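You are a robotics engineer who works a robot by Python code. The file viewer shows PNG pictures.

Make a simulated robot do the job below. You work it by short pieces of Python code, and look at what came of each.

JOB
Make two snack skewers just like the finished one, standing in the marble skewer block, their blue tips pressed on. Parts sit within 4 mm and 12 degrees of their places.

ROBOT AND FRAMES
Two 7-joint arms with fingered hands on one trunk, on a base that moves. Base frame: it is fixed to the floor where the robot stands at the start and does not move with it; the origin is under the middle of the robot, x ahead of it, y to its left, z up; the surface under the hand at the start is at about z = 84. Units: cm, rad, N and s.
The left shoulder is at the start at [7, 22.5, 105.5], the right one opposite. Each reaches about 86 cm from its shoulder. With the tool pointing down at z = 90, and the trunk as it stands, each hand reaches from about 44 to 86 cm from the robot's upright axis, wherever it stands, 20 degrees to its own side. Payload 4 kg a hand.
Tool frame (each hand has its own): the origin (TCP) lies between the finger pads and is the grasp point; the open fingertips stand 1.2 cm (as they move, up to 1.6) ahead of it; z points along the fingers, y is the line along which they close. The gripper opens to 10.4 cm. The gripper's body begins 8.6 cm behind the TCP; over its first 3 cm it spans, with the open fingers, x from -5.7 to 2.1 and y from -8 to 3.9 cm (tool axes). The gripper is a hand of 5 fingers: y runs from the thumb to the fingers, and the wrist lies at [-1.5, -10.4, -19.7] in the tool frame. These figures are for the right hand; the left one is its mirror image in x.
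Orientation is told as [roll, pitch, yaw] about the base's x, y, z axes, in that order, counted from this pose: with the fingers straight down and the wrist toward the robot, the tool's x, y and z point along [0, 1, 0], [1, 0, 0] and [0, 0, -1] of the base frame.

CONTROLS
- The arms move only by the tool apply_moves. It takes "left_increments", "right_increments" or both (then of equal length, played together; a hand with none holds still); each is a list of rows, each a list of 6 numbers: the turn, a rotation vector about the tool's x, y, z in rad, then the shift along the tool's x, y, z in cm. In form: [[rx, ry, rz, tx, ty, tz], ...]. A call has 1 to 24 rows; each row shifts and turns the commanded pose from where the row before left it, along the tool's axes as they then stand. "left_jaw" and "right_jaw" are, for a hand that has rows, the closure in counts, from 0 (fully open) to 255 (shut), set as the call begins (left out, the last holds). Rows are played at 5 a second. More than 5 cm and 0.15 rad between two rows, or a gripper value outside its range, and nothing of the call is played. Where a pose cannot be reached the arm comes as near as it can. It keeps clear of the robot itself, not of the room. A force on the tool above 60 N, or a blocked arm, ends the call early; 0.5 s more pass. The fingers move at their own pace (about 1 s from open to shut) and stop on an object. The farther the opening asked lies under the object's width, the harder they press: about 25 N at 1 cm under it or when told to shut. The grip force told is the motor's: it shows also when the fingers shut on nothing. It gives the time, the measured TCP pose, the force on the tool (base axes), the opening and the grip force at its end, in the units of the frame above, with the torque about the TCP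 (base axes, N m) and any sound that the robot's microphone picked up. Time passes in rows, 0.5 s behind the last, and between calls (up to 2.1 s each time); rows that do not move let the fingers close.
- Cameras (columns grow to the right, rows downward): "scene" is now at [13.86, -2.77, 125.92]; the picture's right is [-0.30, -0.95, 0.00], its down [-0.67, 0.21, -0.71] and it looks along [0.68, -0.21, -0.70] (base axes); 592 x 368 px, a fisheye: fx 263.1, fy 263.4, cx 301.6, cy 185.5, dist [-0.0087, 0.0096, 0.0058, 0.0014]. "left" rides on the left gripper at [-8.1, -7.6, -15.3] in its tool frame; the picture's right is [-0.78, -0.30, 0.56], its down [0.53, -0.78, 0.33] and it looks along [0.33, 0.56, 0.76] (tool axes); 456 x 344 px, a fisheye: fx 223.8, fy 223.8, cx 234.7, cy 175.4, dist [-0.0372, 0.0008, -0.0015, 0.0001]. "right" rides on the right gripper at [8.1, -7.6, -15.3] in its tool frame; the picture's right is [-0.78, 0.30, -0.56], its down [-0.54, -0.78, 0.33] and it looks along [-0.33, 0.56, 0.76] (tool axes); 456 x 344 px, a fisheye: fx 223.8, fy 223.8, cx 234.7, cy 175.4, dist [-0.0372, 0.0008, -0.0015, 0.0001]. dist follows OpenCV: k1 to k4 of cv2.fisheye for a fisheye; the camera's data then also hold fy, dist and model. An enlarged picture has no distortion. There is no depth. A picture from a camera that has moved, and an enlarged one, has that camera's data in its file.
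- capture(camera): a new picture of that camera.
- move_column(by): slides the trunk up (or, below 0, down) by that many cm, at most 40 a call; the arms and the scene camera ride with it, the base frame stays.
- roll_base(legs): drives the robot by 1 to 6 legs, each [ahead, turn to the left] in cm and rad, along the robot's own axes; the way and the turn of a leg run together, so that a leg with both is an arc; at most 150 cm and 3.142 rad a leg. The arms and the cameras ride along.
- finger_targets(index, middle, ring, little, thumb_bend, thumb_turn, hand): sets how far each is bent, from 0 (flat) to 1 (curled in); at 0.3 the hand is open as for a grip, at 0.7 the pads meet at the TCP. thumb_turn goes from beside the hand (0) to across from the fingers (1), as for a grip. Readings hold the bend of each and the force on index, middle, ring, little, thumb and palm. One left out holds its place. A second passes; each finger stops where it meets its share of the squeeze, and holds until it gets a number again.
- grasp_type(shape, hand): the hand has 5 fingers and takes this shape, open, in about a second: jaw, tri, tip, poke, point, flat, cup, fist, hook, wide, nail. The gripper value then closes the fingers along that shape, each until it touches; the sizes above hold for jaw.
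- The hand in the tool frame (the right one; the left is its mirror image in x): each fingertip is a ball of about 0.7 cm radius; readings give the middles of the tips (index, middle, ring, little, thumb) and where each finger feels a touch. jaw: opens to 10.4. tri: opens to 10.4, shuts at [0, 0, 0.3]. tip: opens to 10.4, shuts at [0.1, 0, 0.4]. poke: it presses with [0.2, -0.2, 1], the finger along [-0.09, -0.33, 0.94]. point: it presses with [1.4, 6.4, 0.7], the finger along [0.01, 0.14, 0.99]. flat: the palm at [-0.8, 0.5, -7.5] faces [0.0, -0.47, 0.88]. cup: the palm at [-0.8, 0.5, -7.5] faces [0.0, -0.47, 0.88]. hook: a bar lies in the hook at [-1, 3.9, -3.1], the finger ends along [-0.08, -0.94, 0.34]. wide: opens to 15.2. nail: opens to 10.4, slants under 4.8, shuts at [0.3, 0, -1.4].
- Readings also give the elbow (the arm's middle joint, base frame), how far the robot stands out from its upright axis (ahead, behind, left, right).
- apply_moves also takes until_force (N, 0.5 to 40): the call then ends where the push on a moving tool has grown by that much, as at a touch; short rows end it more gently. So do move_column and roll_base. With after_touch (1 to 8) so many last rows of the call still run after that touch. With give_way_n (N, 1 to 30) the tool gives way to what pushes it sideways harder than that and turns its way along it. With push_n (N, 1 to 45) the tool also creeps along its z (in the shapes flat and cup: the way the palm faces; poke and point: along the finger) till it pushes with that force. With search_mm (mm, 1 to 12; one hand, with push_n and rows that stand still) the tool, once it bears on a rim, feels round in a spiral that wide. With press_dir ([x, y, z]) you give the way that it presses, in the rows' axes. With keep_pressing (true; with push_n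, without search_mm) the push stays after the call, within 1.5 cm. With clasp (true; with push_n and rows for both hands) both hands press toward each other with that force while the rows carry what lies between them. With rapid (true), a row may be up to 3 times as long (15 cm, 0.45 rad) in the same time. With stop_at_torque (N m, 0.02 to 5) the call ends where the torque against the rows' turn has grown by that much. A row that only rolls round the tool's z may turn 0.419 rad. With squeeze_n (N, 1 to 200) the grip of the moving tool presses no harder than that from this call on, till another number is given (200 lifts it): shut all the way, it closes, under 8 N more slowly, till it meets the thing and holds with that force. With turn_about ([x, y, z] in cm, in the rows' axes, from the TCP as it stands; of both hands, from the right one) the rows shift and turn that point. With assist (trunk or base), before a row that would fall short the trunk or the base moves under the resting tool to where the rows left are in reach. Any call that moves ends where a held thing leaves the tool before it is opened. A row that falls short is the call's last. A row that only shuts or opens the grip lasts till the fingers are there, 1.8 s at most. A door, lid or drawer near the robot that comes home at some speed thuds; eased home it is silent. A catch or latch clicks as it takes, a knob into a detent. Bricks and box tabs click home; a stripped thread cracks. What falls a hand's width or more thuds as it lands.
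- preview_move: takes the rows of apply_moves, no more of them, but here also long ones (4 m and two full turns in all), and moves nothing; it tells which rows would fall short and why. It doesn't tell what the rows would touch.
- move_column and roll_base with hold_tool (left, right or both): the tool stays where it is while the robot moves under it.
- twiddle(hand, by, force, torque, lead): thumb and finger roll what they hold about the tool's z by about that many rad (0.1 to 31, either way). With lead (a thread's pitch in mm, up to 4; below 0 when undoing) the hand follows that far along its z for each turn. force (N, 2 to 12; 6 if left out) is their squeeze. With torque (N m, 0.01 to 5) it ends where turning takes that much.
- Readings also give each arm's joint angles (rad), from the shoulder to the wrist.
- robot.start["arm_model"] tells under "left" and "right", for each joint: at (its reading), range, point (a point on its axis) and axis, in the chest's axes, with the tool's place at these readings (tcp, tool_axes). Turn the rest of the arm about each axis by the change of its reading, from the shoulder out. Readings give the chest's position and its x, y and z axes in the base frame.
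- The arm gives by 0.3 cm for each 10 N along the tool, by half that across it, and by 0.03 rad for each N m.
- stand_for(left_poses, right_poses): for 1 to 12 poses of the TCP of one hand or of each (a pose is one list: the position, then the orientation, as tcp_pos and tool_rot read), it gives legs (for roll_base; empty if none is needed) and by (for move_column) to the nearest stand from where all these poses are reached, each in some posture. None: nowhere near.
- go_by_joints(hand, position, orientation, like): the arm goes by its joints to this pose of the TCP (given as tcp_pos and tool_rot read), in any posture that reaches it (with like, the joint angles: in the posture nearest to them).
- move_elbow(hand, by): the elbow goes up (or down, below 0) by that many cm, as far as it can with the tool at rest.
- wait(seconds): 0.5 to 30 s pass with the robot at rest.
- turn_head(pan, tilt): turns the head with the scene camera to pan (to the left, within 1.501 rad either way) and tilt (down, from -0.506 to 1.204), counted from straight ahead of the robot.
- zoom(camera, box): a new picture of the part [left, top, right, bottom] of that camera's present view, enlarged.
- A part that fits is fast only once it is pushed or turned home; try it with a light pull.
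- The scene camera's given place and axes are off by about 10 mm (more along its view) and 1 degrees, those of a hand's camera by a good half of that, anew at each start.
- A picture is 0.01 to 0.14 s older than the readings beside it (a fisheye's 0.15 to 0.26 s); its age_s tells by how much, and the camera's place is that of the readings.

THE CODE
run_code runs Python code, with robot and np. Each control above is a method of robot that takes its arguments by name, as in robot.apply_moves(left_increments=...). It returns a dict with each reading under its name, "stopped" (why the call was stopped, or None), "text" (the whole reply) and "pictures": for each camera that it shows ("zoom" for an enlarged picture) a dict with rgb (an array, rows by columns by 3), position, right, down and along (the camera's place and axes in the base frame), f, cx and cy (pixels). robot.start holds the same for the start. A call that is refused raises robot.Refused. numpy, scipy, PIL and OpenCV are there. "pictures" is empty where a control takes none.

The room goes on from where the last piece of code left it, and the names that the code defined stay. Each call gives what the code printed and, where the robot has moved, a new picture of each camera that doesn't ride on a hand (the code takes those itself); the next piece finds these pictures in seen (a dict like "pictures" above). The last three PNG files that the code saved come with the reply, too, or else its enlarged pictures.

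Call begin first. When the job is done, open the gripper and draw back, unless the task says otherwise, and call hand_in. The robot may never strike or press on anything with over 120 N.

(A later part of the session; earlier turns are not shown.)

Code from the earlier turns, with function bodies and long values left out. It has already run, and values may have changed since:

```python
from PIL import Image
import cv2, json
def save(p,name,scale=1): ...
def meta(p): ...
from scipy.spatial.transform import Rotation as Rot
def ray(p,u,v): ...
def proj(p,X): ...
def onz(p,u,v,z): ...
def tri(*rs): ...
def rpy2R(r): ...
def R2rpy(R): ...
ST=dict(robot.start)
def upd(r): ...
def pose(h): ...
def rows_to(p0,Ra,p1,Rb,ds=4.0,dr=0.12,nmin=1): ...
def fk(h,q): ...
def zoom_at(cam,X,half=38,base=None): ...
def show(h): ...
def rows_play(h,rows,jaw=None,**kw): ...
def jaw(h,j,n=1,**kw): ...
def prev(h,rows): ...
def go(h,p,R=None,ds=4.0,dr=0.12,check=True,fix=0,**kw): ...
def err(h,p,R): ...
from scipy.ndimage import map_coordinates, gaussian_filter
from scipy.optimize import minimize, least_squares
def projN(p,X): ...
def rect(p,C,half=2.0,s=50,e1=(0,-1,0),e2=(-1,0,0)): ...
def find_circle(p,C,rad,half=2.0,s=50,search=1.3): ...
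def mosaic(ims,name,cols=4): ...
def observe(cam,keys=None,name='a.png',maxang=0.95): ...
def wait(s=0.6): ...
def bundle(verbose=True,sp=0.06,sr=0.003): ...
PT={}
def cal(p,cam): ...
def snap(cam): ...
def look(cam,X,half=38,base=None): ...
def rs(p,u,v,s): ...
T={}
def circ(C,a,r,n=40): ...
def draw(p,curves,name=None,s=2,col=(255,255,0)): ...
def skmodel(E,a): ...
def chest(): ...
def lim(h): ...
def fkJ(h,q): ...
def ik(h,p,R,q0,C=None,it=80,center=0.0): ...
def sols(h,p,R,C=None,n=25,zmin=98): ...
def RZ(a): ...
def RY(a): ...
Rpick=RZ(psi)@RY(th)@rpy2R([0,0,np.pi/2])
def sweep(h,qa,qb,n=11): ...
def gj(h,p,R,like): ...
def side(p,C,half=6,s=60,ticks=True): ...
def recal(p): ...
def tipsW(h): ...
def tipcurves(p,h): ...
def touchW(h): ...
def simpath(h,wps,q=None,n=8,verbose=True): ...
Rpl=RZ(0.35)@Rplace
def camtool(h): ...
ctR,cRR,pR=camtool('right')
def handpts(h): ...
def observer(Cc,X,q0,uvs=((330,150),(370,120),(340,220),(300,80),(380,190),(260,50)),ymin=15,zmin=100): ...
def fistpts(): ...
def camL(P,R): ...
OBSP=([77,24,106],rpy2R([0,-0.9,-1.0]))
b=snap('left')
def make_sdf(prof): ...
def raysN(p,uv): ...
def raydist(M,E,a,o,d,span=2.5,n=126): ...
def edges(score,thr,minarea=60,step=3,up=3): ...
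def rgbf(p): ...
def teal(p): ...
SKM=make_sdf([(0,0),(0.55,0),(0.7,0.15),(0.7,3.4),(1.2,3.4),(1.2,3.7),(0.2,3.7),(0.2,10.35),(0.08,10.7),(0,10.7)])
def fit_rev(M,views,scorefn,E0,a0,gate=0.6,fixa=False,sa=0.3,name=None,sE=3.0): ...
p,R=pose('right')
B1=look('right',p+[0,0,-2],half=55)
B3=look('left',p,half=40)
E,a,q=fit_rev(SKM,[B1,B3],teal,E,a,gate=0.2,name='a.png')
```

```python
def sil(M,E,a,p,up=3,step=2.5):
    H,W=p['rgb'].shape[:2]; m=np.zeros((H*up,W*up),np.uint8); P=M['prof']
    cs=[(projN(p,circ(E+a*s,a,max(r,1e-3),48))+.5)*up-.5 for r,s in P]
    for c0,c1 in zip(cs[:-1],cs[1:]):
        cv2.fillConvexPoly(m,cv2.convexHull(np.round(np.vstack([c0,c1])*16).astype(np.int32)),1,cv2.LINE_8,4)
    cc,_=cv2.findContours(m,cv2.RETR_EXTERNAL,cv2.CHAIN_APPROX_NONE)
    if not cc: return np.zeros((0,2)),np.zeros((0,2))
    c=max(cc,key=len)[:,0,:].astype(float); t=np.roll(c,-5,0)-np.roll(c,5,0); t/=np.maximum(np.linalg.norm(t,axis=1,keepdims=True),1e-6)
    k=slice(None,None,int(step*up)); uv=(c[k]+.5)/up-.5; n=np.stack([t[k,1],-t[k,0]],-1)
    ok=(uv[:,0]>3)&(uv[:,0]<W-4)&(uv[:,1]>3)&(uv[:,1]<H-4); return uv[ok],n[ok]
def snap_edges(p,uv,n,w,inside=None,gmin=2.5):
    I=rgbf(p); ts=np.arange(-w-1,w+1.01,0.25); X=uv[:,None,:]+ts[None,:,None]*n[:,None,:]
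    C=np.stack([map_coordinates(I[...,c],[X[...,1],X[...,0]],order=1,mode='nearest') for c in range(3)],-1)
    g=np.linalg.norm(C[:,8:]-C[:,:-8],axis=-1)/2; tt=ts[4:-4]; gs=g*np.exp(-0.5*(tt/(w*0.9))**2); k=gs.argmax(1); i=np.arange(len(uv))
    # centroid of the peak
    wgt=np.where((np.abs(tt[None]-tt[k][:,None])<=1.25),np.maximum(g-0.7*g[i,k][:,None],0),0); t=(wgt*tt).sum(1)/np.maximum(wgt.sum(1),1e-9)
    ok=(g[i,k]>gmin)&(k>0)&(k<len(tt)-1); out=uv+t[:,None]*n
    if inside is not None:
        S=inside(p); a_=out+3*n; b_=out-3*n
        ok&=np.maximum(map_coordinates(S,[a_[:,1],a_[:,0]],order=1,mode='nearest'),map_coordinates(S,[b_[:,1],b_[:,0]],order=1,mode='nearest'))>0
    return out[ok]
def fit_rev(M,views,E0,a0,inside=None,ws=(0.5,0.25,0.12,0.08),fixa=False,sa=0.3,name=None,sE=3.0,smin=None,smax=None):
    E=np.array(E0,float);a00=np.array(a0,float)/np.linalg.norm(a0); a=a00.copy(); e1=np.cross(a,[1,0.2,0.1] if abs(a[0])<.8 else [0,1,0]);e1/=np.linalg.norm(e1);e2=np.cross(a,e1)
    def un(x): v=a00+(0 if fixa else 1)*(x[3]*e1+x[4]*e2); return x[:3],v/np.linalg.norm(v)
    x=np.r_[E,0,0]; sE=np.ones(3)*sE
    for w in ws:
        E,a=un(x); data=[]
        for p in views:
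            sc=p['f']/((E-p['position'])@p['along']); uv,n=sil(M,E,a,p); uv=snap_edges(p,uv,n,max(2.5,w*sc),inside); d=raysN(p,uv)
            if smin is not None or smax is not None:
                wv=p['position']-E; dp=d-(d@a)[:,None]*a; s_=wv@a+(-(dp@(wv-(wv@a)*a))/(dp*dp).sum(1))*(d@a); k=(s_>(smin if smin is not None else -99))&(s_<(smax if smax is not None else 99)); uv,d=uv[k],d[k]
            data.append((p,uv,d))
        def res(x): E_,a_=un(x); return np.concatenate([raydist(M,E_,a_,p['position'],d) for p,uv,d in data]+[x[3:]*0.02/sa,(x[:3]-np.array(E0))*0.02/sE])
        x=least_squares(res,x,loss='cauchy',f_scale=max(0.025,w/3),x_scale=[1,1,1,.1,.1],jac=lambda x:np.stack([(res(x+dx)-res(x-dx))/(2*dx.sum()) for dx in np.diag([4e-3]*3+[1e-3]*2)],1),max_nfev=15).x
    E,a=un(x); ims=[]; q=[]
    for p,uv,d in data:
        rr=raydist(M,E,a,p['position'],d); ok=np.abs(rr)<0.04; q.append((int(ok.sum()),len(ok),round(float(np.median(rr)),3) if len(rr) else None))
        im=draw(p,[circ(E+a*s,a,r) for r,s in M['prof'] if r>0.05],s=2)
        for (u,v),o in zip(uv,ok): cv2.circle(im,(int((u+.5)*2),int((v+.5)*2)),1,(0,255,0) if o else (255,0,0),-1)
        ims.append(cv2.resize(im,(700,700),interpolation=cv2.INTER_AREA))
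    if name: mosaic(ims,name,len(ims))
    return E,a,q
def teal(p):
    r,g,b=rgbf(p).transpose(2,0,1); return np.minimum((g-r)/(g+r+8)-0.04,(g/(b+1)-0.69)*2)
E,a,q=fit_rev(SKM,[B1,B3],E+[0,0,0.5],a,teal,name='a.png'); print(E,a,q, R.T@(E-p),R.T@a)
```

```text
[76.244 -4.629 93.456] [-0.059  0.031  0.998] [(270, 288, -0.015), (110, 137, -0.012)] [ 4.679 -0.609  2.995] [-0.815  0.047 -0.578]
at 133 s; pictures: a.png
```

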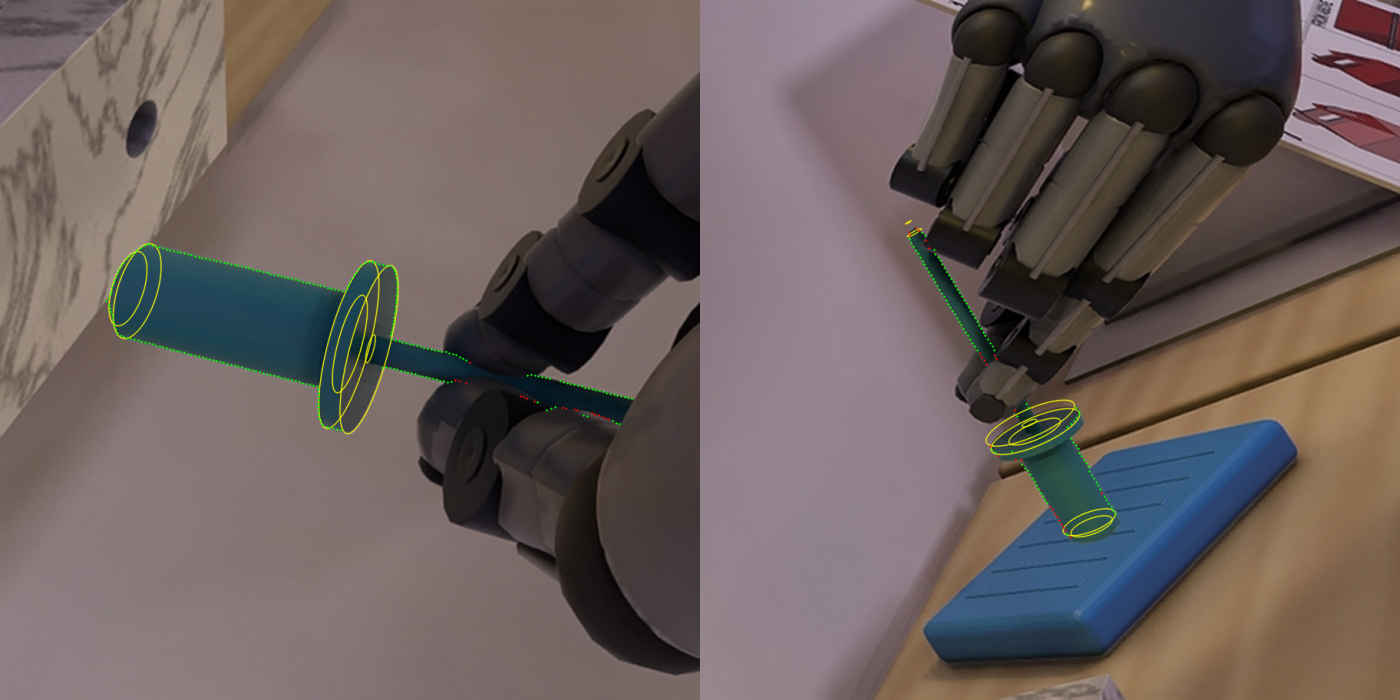

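```python
Et=R.T@(E-p); at=R.T@a
def aligned(R,at,to=(0,0,1)):
    a=R@at; v=np.cross(a,to); s=np.linalg.norm(v)
    return Rot.from_rotvec(v/max(s,1e-9)*np.arctan2(s,a@np.array(to,float))).as_matrix()@R
ims=observe('right',keys=['hL','hR'])+observe('left',keys=['hL','hR'])
Rin=aligned(R,at); H=PT['hL']
go('right',H+[0,0,4]-Rin@Et,Rin,ds=2,dr=0.05); go('right',H+[0,0,1.5]-Rin@Et,Rin,ds=1); wait(1.2); show('right'); print(ST['right_joint angles'],ST['right_elbow'])
p,R=pose('right')
B1=look('right',H+[0,0,3.5],half=62); B3=look('left',H+[0,0,4],half=45); B2=look('scene',H+[0,0,2],half=25)
for B in (B1,B3,B2): print(find_circle(B,H,0.74)[:3])
E,a,q=fit_rev(SKM,[B1,B3],p+R@Et,R@at,teal,name='a.png'); print(E,a,q, R.T@(E-p),R.T@a)
draw(B2,skmodel(E,a)+[circ(H,[0,0,1],0.74)],'b.png',1.5);
```

```text
right t 138.0 pos [82.95, 6.38, 94.47] rot [-0.953, -0.046, 1.915] F [-0.4, 0.1, -0.1] open 0.0 grip 7.9 ff [7.6, 0.1, 0.1, 0.1, 7.9, 0.0] stop None
[1.436, 0.325, -1.569, 1.171, -1.108, 0.436, 1.379] [50.48, -30.92, 109.72]
(array([82.862,  6.027, 87.383]), np.float64(0.7319735127095748), np.float64(0.8845373426126996))
(array([82.76 ,  6.424, 87.383]), np.float64(0.7324062291213732), np.float64(0.912112540784423))
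(array([82.902,  6.129, 87.383]), np.float64(0.7396531998363375), np.float64(0.8367999566971003))
[82.684  5.933 88.915] [0.003 0.004 1.   ] [(231, 253, -0.015), (84, 133, -0.013)] [ 4.744 -0.586  2.878] [-0.817  0.048 -0.575]
at 138 s; pictures: scene, a.png, b.png
```

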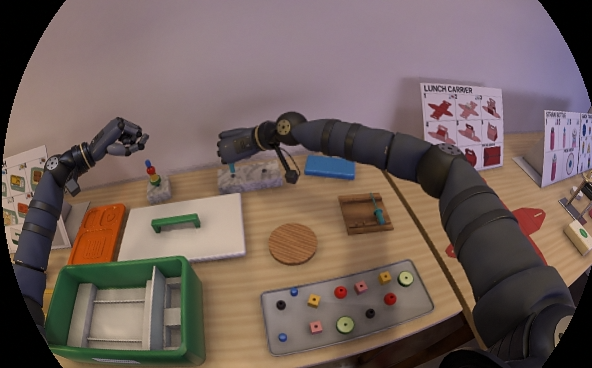

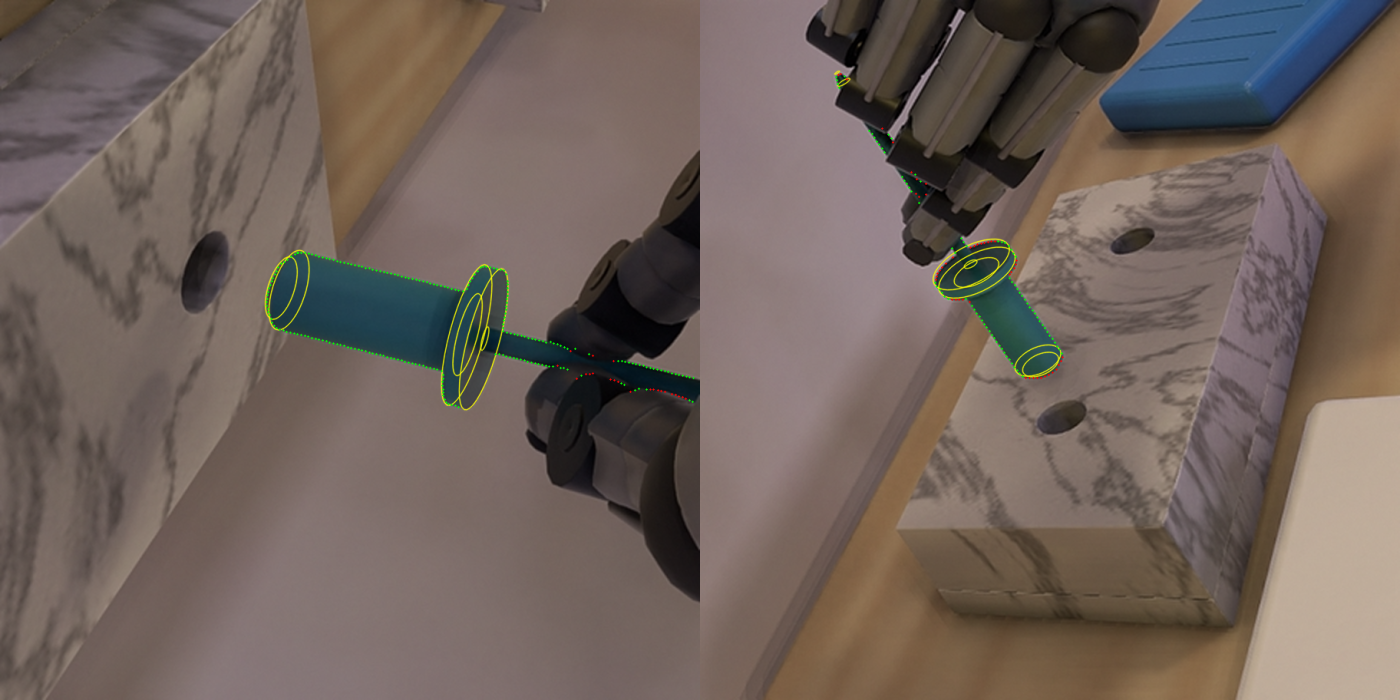

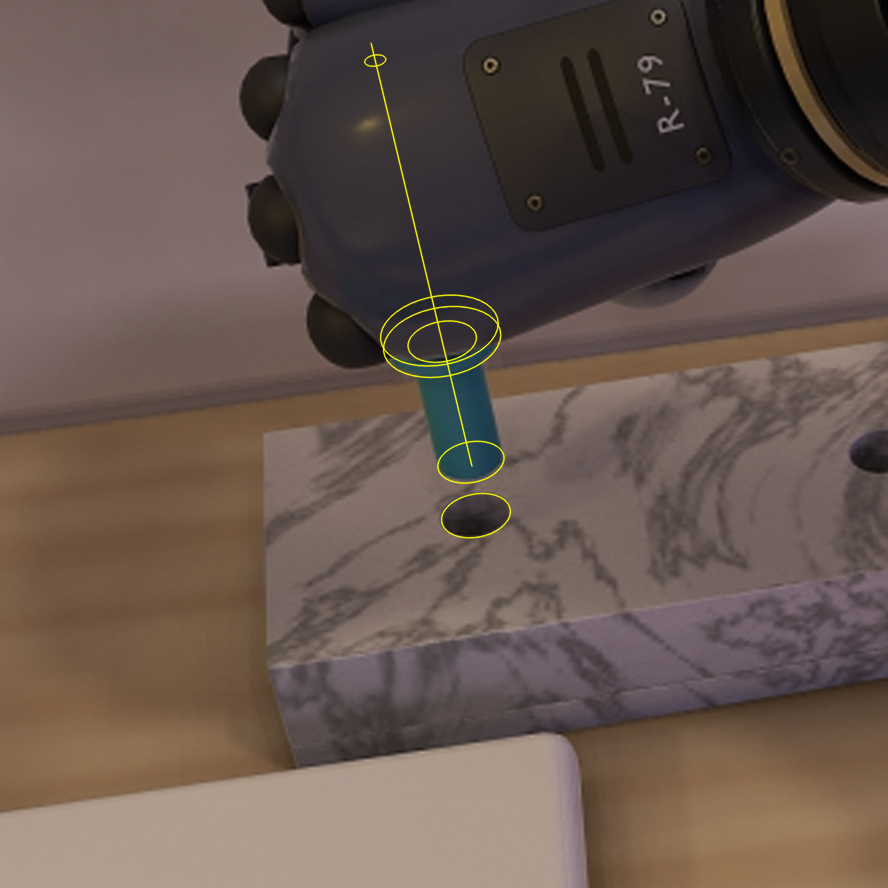

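```python
def anchor(p,Pseen,X):
    a=np.array(Pseen)-p['position']; b=np.array(X)-p['position']; a/=np.linalg.norm(a); b/=np.linalg.norm(b)
    Q=Rot.from_rotvec(np.cross(a,b)).as_matrix(); q=dict(p)
    for k in('right','down','along'): q[k]=Q@p[k]
    return q
def anchor_hole(p,H):
    P,rr,s_,im=find_circle(p,H,0.74,search=0.7)
    if s_<0.7: print('weak hole',p['cam'],s_)
    return anchor(p,P,H)
def nudge(h,d,rv=(0,0,0),ds=0.5,dr=0.04,**kw):
    p,R=pose(h); return rows_play(h,rows_to(p,R,p+np.array(d,float),Rot.from_rotvec(rv).as_matrix()@R,ds,dr),**kw)
def meas_sk(H,name='a.png'):
    p,R=pose('right')
    V=[anchor_hole(B,H) for B in (look('right',H+[0,0,3],half=62),look('left',H+[0,0,3],half=40),look('scene',H+[0,0,2],half=25))]
    E,a,q=fit_rev(SKM,V,p+R@Et,R@at,teal,name=name,ws=(0.3,0.15,0.08,0.06)); print('E-H',E-H,'a',a,q); return E,a
V=[anchor_hole(B,H) for B in (B1,B3,B2)]
E,a,q=fit_rev(SKM,V,E,a,teal,ws=(0.3,0.15,0.08,0.06)); print(E-H,a,q)
Et=R.T@(E-p); at=R.T@a
nudge('right',H+[0,0,0.9]-E); wait(1.2)
E,a=meas_sk(H)
```

```text
[-0.29  -0.214  1.636] [0.004 0.004 1.   ] [(220, 246, -0.02), (122, 137, -0.01), (86, 87, -0.02)]
E-H [0.087 0.033 0.968] a [-0.017 -0.009  1.   ] [(246, 252, -0.013), (130, 141, -0.01), (76, 78, -0.019)]
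at 140 s; pictures: scene
```

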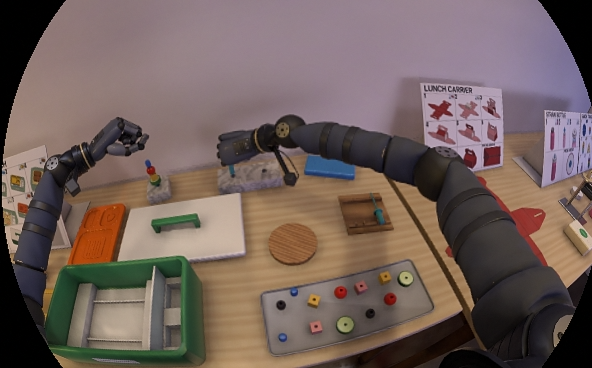

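```python
def mosaic(ims,name,cols=4):
    h,w=ims[0].shape[:2]; rows=-(-len(ims)//cols); M=np.zeros((rows*h,cols*w,3),np.uint8)
    for i,im in enumerate(ims): M[i//cols*h:i//cols*h+h,i%cols*w:i%cols*w+w]=im
    if M.shape[1]>1600: M=cv2.resize(M,None,fx=1600/M.shape[1],fy=1600/M.shape[1],interpolation=cv2.INTER_AREA)
    Image.fromarray(M).save(name)
p,R=pose('right'); Et=R.T@(E-p); at=R.T@a
nudge('right',H+[0,0,0.3]-E,ds=0.3); wait(1.2); show('right')
E,a=meas_sk(H)
```

```text
right t 142.4 pos [83.06, 6.6, 93.11] rot [-0.954, -0.051, 1.91] F [0.1, -0.2, -0.4] open 0.0 grip 3.7 ff [3.9, 0.0, 0.1, 0.0, 3.7, 0.0] stop None
weak hole right 0.6944284849677936
weak hole left 0.6135349336603739
weak hole scene 0.5294218463927393
E-H [0.055 0.059 0.273] a [-0.014 -0.01   1.   ] [(250, 264, -0.013), (125, 133, -0.015), (54, 72, -0.03)]
at 142 s; pictures: scene, a.png
```

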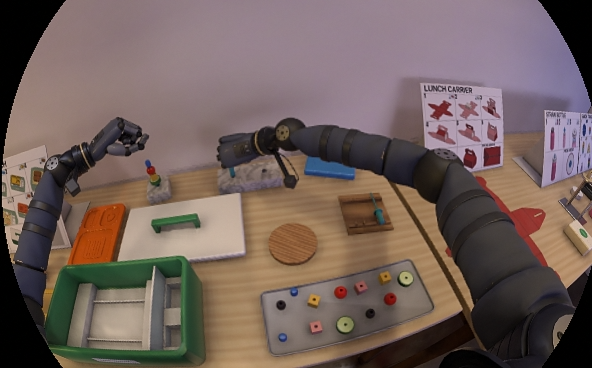

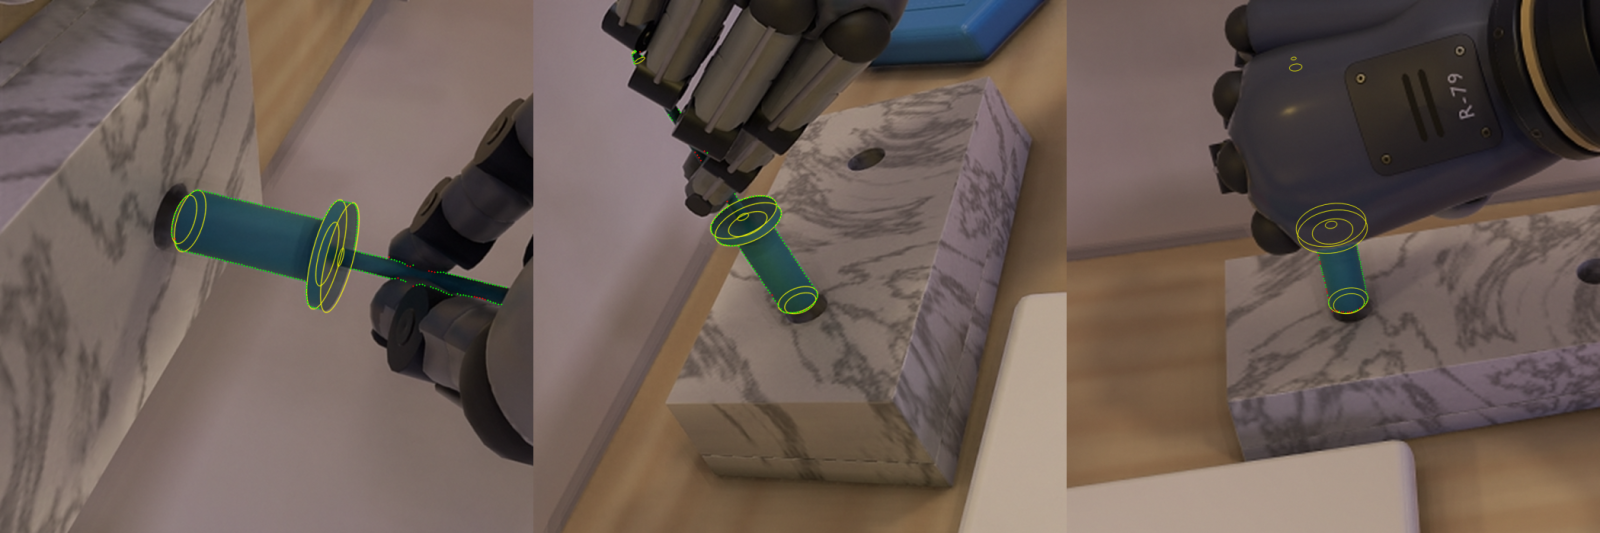

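```python
p,R=pose('right'); Et=R.T@(E-p); at=R.T@a; z0=p[2]
nudge('right',[-0.04,-0.04,0]); 
r=nudge('right',[0,0,-1.3],ds=0.15,until_force=2.5); wait(1.0); show('right'); print(ST['right_mean force'])
p,R=pose('right')
V=[look('right',H+[0,0,3],half=62),look('left',H+[0,0,3],half=40)]
E,a,q=fit_rev(SKM,V,p+R@Et,R@at,teal,name='a.png',ws=(0.4,0.2,0.08),smin=1.5); print(E-H,a,q, p+R@Et-H)
```

```text
right t 146.0 pos [83.05, 6.45, 91.78] rot [-0.954, -0.051, 1.91] F [-0.3, -0.5, 0.4] open 0.0 grip 3.8 ff [3.8, 0.0, 0.0, 0.0, 3.7, 0.0] stop None
[-0.16, 0.01, 0.08]
[ 0.12  -0.027 -1.135] [-0.015 -0.011  1.   ] [(194, 207, -0.013), (43, 85, -0.02)] [ 0.045 -0.091 -1.057]
at 146 s; pictures: scene, a.png
```

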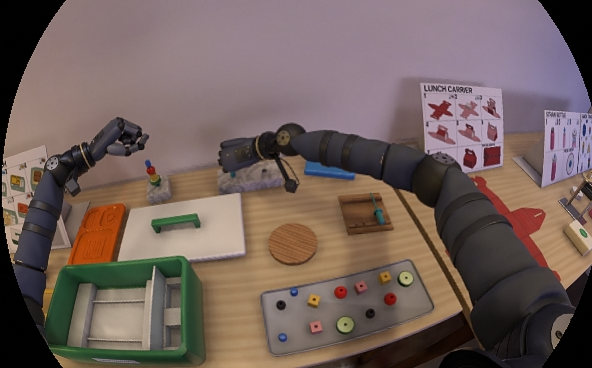

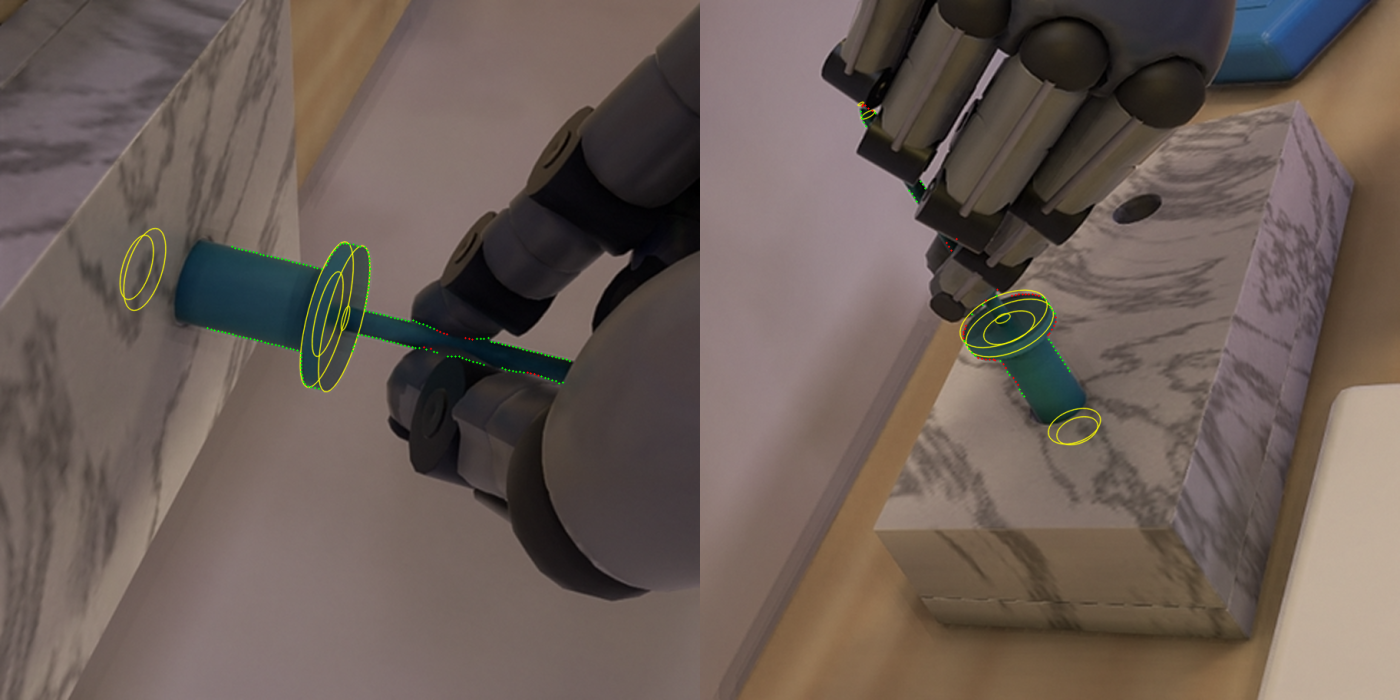

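```python
r=nudge('right',[0,0,-1.5],ds=0.12,until_force=2.5); wait(1.0); show('right'); print(ST['right_mean force'])
p,R=pose('right')
V=[look('right',H+[0,0,3],half=62),look('left',H+[0,0,3],half=40)]
E,a,q=fit_rev(SKM,V,p+R@Et,R@at,teal,name='a.png',ws=(0.4,0.2,0.08),smin=2.7); print(E-H,a,q, p+R@Et-H)
```

```text
right t 150.1 pos [83.08, 6.49, 90.45] rot [-0.954, -0.051, 1.91] F [0.8, 0.3, 2.2] open 0.0 grip 8.0 ff [8.1, 0.0, 0.0, 0.0, 7.4, 0.0] stop None
[0.1, 0.03, 2.47]
[ 0.186  0.139 -2.241] [-0.042 -0.033  0.999] [(134, 154, -0.007), (23, 43, -0.02)] [ 0.075 -0.051 -2.387]
at 150 s; pictures: scene, a.png
```

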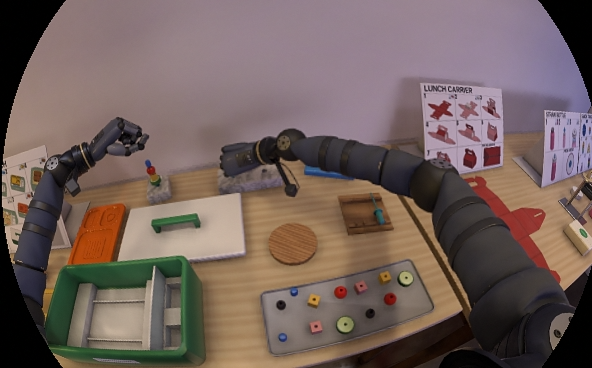

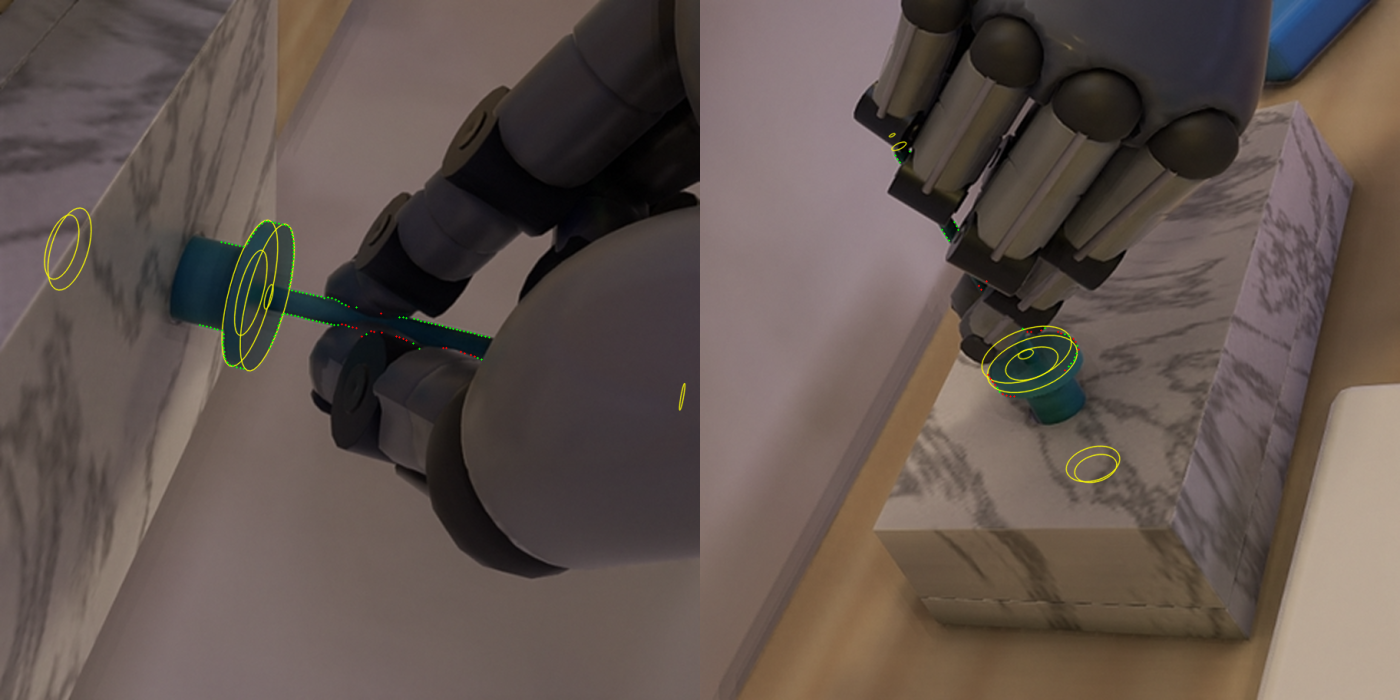

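```python
nudge('right',[0,0,0.08]); jaw('right',190,n=3); show('right')
p,R=pose('right'); back=-R[:,2].copy(); back[2]=0; back/=np.linalg.norm(back)
nudge('right',back*3+[0,0,0.8],ds=0.6,until_force=4); nudge('right',back*4+[0,0,6],ds=2); wait(1.2); show('right')
def meas_stand(H,name='a.png',cams=('right','left','scene')):
    V=[look(c,H+[0,0,4.5],half={'right':55,'left':40,'scene':28}[c]) for c in cams]
    E,a,q=fit_rev(SKM,V,H+[0,0,-2.3],[0,0,1],teal,name=name,ws=(0.4,0.2,0.08),smin=2.7); print('E-H',E-H,'a',a,q,'tip',E+a*10.7); return E,a
meas_stand(H);
```

```text
right t 152.7 pos [83.22, 6.3, 90.51] rot [-0.954, -0.051, 1.91] F [0.5, 0.3, 0.2] open 2.69 grip 0.1 ff [0.0, 0.0, 0.0, 0.0, 0.0, 0.1] stop None
right t 157.1 pos [76.53, 3.93, 97.22] rot [-0.954, -0.051, 1.91] F [0.4, -0.4, 0.7] open 2.69 grip 0.0 ff [0.0, 0.0, 0.0, 0.0, 0.0, 0.0] stop None
E-H [ 0.225  0.037 -2.382] a [-0.003 -0.002  1.   ] [(205, 205, -0.005), (116, 140, -0.005), (23, 37, 0.017)] tip [83.063  6.127 95.702]
at 157 s; pictures: scene, a.png
```

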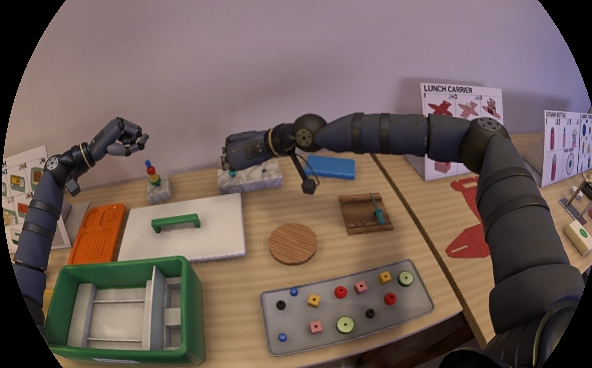

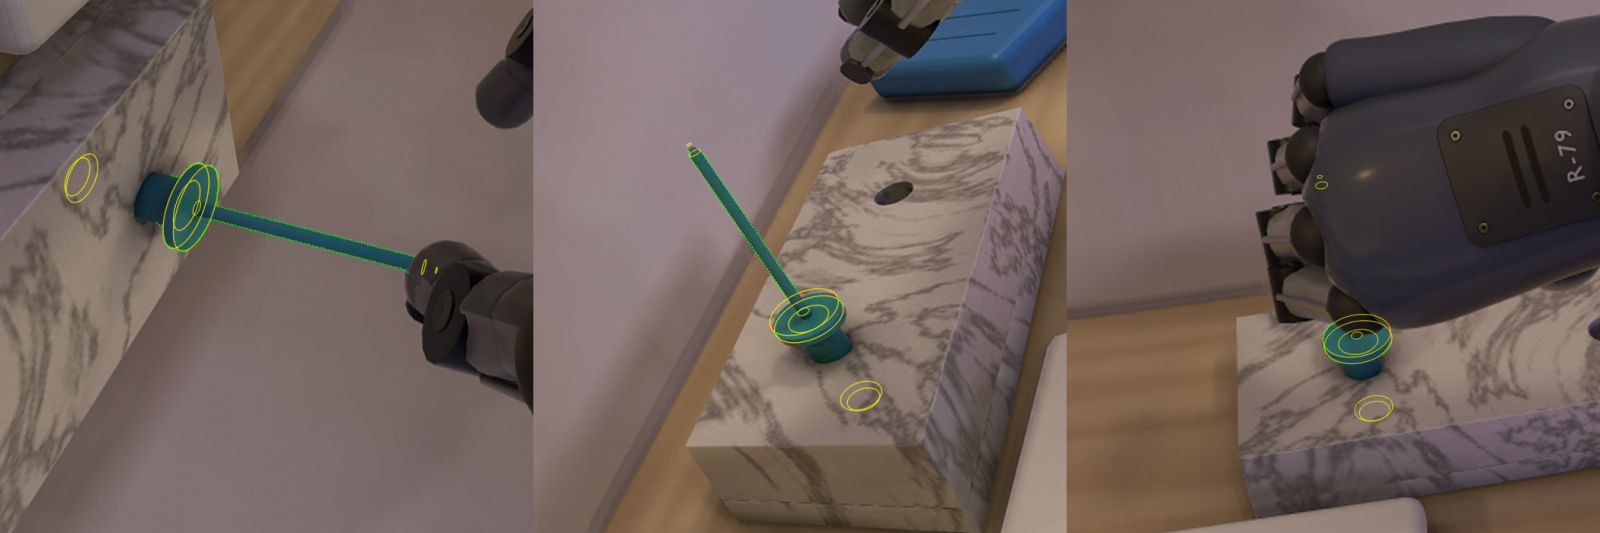

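```python
go('right',[73,-5,100],ds=3); go('right',[66,-22,97],Rpick,ds=3,dr=0.1)
aR=T['tipR'][0]-T['endR'][0]; aR/=np.linalg.norm(aR); ER=T['endR'][0]+[-0.03,-0.33,0]
go('right',ER+5.6*aR+[0,2.5,7],Rpick,ds=3); wait(1.2); show('right'); print(ST['right_joint angles'])
V=[look('right',ER+4*aR,half=55),look('scene',ER+5*aR,half=25)]
E,a,q=fit_rev(SKM,V,ER,aR,teal,name='a.png'); print(E,a,q)
```

```text
right t 164.5 pos [65.02, -27.21, 93.23] rot [0.575, 0.003, 1.456] F [-0.6, -0.1, 0.0] open 2.69 grip 0.1 ff [0.0, 0.0, 0.0, 0.0, 0.1, 0.0] stop None
[1.618, 0.702, -1.878, 0.906, -0.588, 1.681, 2.026]
[ 59.436 -28.916  86.133] [ 0.994 -0.105  0.003] [(173, 174, -0.008), (264, 273, -0.002)]
at 164 s; pictures: scene, a.png
```

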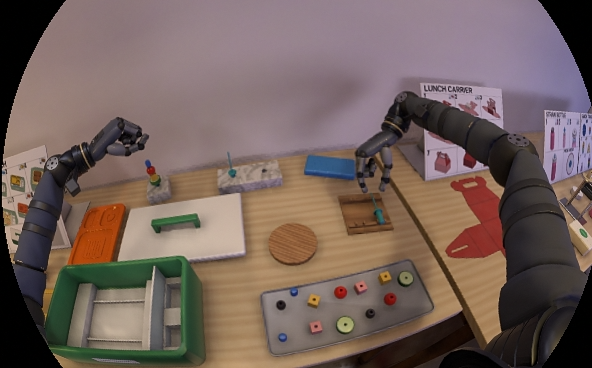

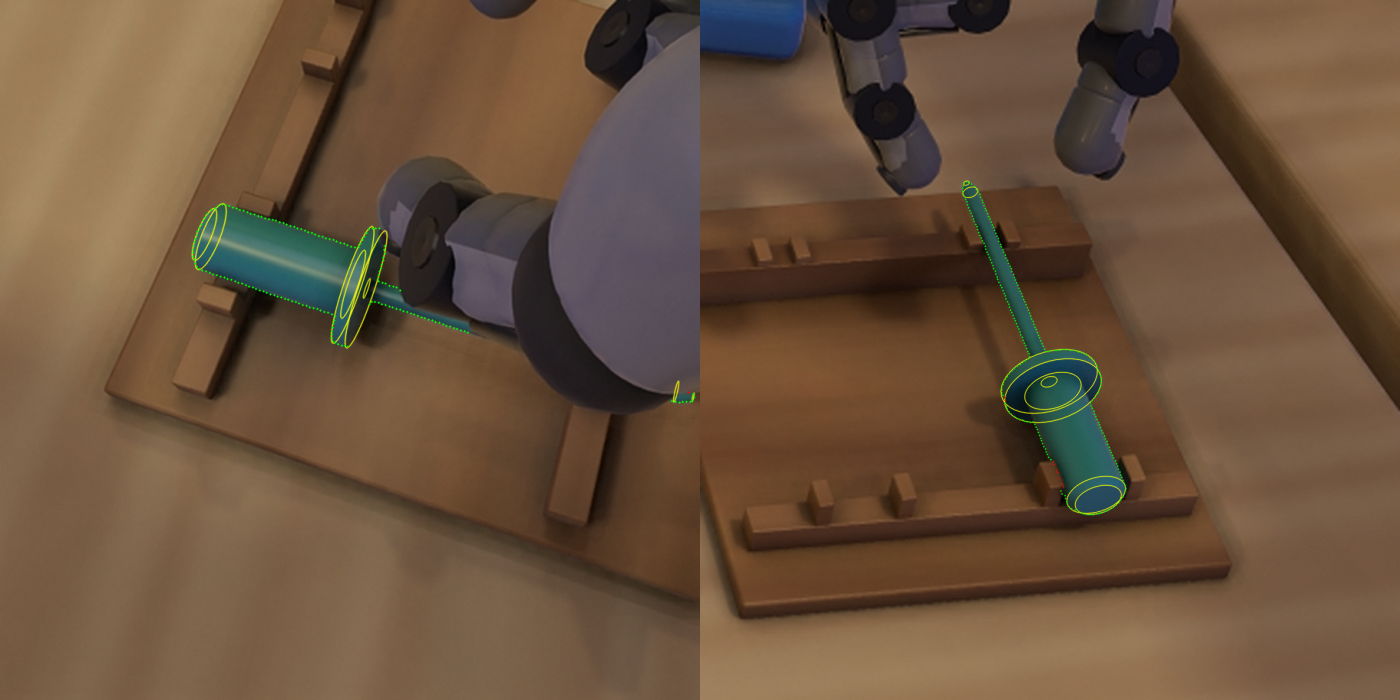

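```python
ER,aR=E,a; G=ER+5.4*aR; G[2]=86.2
Ppick=G-Rpick@np.array([0.2,-0.3,0.18]); print(Ppick)
jaw('right',210)
go('right',Ppick+[0,0,2.5],Rpick,ds=2); wait(0.6)
go('right',Ppick,Rpick,ds=0.5,until_force=4); wait(0.8); show('right'); print(err('right',Ppick,Rpick))
e=err('right',Ppick,Rpick)[0]
if np.abs(e[1:]).max()>0.1: nudge('right',-e); wait(0.6); print(err('right',Ppick,Rpick))
r=jaw('right',255,n=3,squeeze_n=8); wait(0.8); show('right'); print(ST['right_fingertips'],ST['right_touch'])
t=tipsW('right'); print(t[0],t[4],touchW('right'))
B=look('right',G,half=55); draw(B,skmodel(ER,aR)+tipcurves(B,'right'),'a.png')
B=look('scene',G+[2,0,2],half=30); draw(B,skmodel(ER,aR)+tipcurves(B,'right'),'b.png',1.5);
```

```text
[ 65.103 -29.216  86.242]
right t 169.7 pos [65.13, -29.07, 86.22] rot [0.577, 0.002, 1.455] F [0.6, -0.3, 0.3] open 2.14 grip 0.0 ff [0.0, 0.0, 0.0, 0.1, 0.1, 0.0] stop None
(array([ 0.027,  0.146, -0.022]), array([-0.002,  0.001, -0.006]))
(array([0.007, 0.036, 0.198]), array([-0.002,  0.001, -0.006]))
right t 173.8 pos [65.11, -29.17, 86.43] rot [0.577, 0.002, 1.455] F [-0.9, 0.1, 0.6] open 0.22 grip 7.8 ff [6.9, 0.0, 0.0, 0.1, 6.8, 0.0] stop None
[[0.24, 0.52, 0.44], [-0.72, -0.15, -5.88], [-2.53, -0.54, -6.5], [-3.69, -0.58, -7.11], [-0.04, -0.92, 0.32]] [[0.1, -0.03, 0.39], None, None, None, [-0.01, -0.39, 0.28]]
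[ 64.732 -28.603  86.191] [ 64.864 -30.068  86.142] [array([ 64.812, -29.166,  86.158]), None, None, None, array([ 64.921, -29.541,  86.191])]
at 174 s; pictures: scene, a.png, b.png
```

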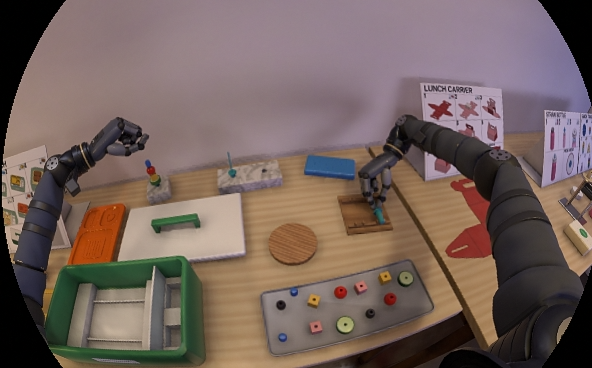

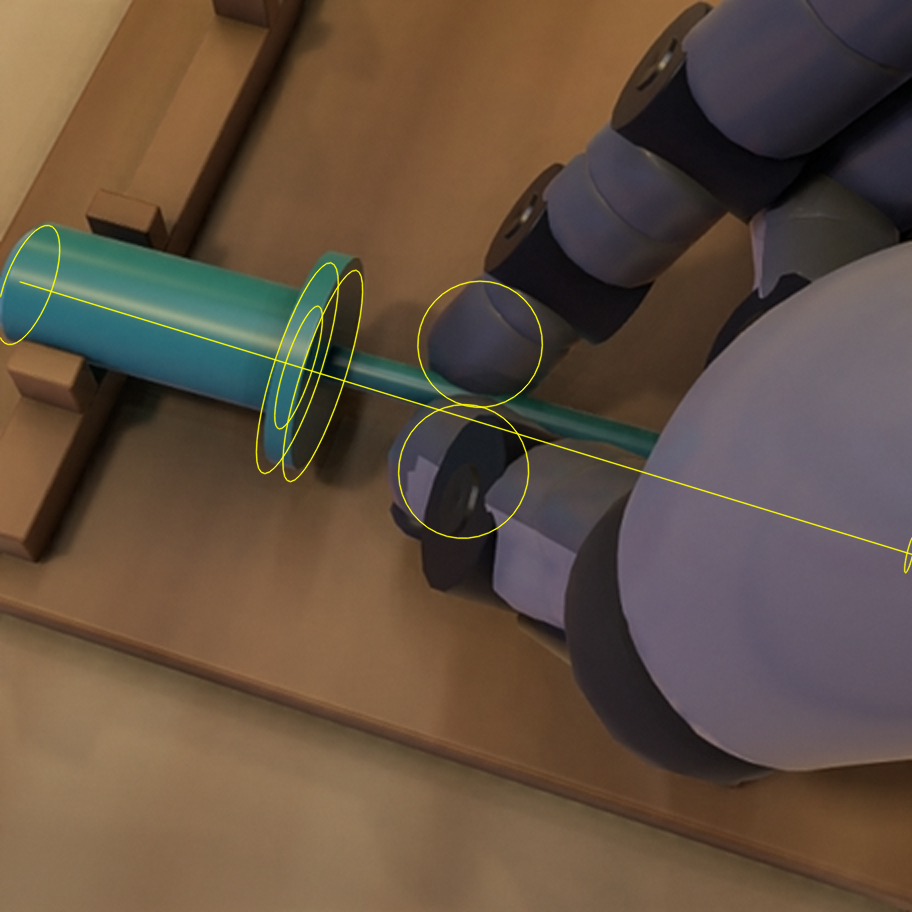

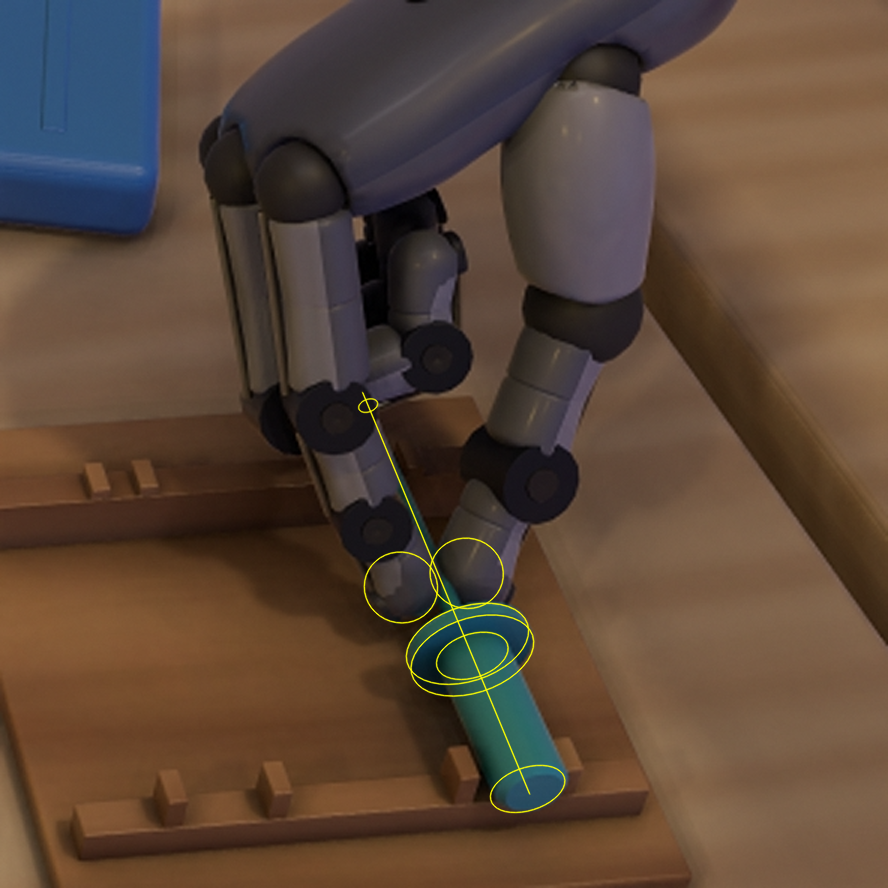

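```python
nudge('right',[0,0,2.0],ds=0.4); wait(0.6); show('right'); print(ST['right_touch'])
assert ST['right_finger forces'][0]>2
go('right',[66,-22,96],Rpick,ds=1.5)
go('right',[76,-7,99],Rpl,ds=2,dr=0.07); wait(1.2); show('right'); print(ST['right_joint angles'],ST['right_touch'])
p,R=pose('right')
V=[look('right',p+[0,0,-2],half=55),look('left',p,half=40)]
E,a,q=fit_rev(SKM,V,p+R@np.array([4.6,-0.3,3.1]),[0,0,1],teal,name='a.png',ws=(0.7,0.5,0.25,0.12,0.08)); print(E,a,q, R.T@(E-p),R.T@a)
```

```text
right t 175.8 pos [65.05, -29.18, 88.4] rot [0.577, 0.002, 1.455] F [-0.1, 0.4, 0.5] open 0.22 grip 8.3 ff [7.0, 0.0, 0.1, 0.0, 6.9, 0.1] stop None
[[0.09, 0.02, 0.26], None, None, None, [-0.01, -0.41, 0.31]]
right t 184.7 pos [75.99, -6.88, 98.96] rot [-0.998, -0.005, 1.924] F [0.0, 0.4, 0.3] open 0.35 grip 8.5 ff [6.8, 0.1, 0.0, 0.1, 6.9, 0.0] stop None
[1.524, 0.792, -1.599, 1.662, -1.14, 0.438, 1.421] [[0.03, -0.05, 0.33], None, None, None, [0.12, -0.37, 0.24]]
[76.627 -7.743 93.364] [-0.069  0.103  0.992] [(279, 285, -0.011), (148, 164, -0.009)] [ 4.536 -1.058  3.281] [-0.817  0.126 -0.562]
at 185 s; pictures: scene, a.png
```

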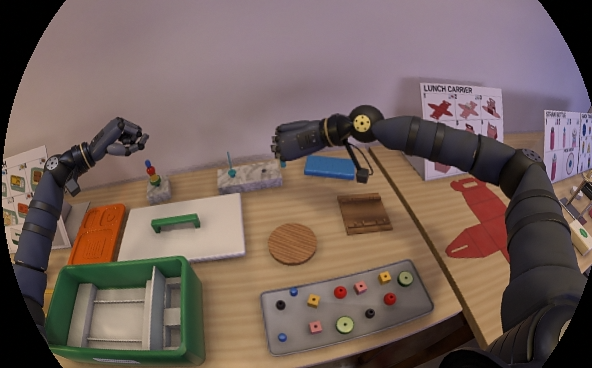

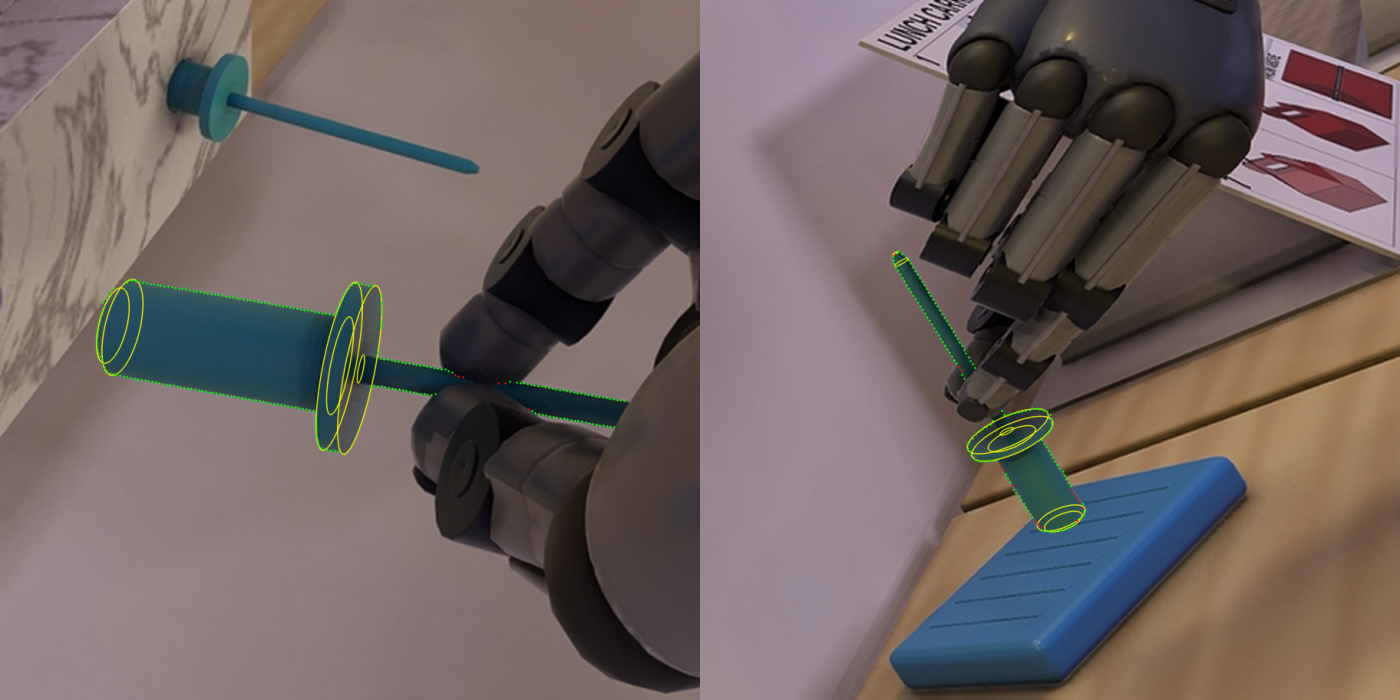

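```python
Et=R.T@(E-p); at=R.T@a; Rin=aligned(R,at); H=PT['hR']
Pf=H+[0,0,-2.4]-Rin@Et; print('final tcp',Pf,'camera',Pf+Rin@ctR)
go('right',H+[0,0,4]-Rin@Et,Rin,ds=2,dr=0.05); go('right',H+[0,0,1.5]-Rin@Et,Rin,ds=1); wait(1.2); show('right'); print(ST['right_joint angles'],ST['right_elbow'])
E,a=meas_sk(H); p,R=pose('right'); Et=R.T@(E-p); at=R.T@a
nudge('right',H+[0,0,0.9]-E); wait(1.2)
E,a=meas_sk(H,'b.png')
```

```text
final tcp [82.985 -2.565 90.672] camera [ 69.621 -15.253  92.109]
right t 188.3 pos [83.09, -2.48, 94.79] rot [-0.969, -0.128, 1.924] F [-0.5, 0.0, -0.3] open 0.35 grip 7.9 ff [6.8, 0.1, 0.0, 0.0, 6.8, 0.0] stop None
[1.321, 0.522, -1.398, 1.229, -0.937, 0.56, 1.115] [47.36, -37.19, 107.12]
E-H [-0.165  0.057  1.75 ] a [-0.002  0.     1.   ] [(211, 217, -0.014), (154, 168, -0.008), (89, 90, -0.018)]
weak hole scene 0.6567540077212565
E-H [-0.054  0.163  0.885] a [ 0.011 -0.022  1.   ] [(227, 238, -0.014), (162, 169, -0.009), (81, 85, -0.019)]
at 190 s; pictures: scene, a.png, b.png
```

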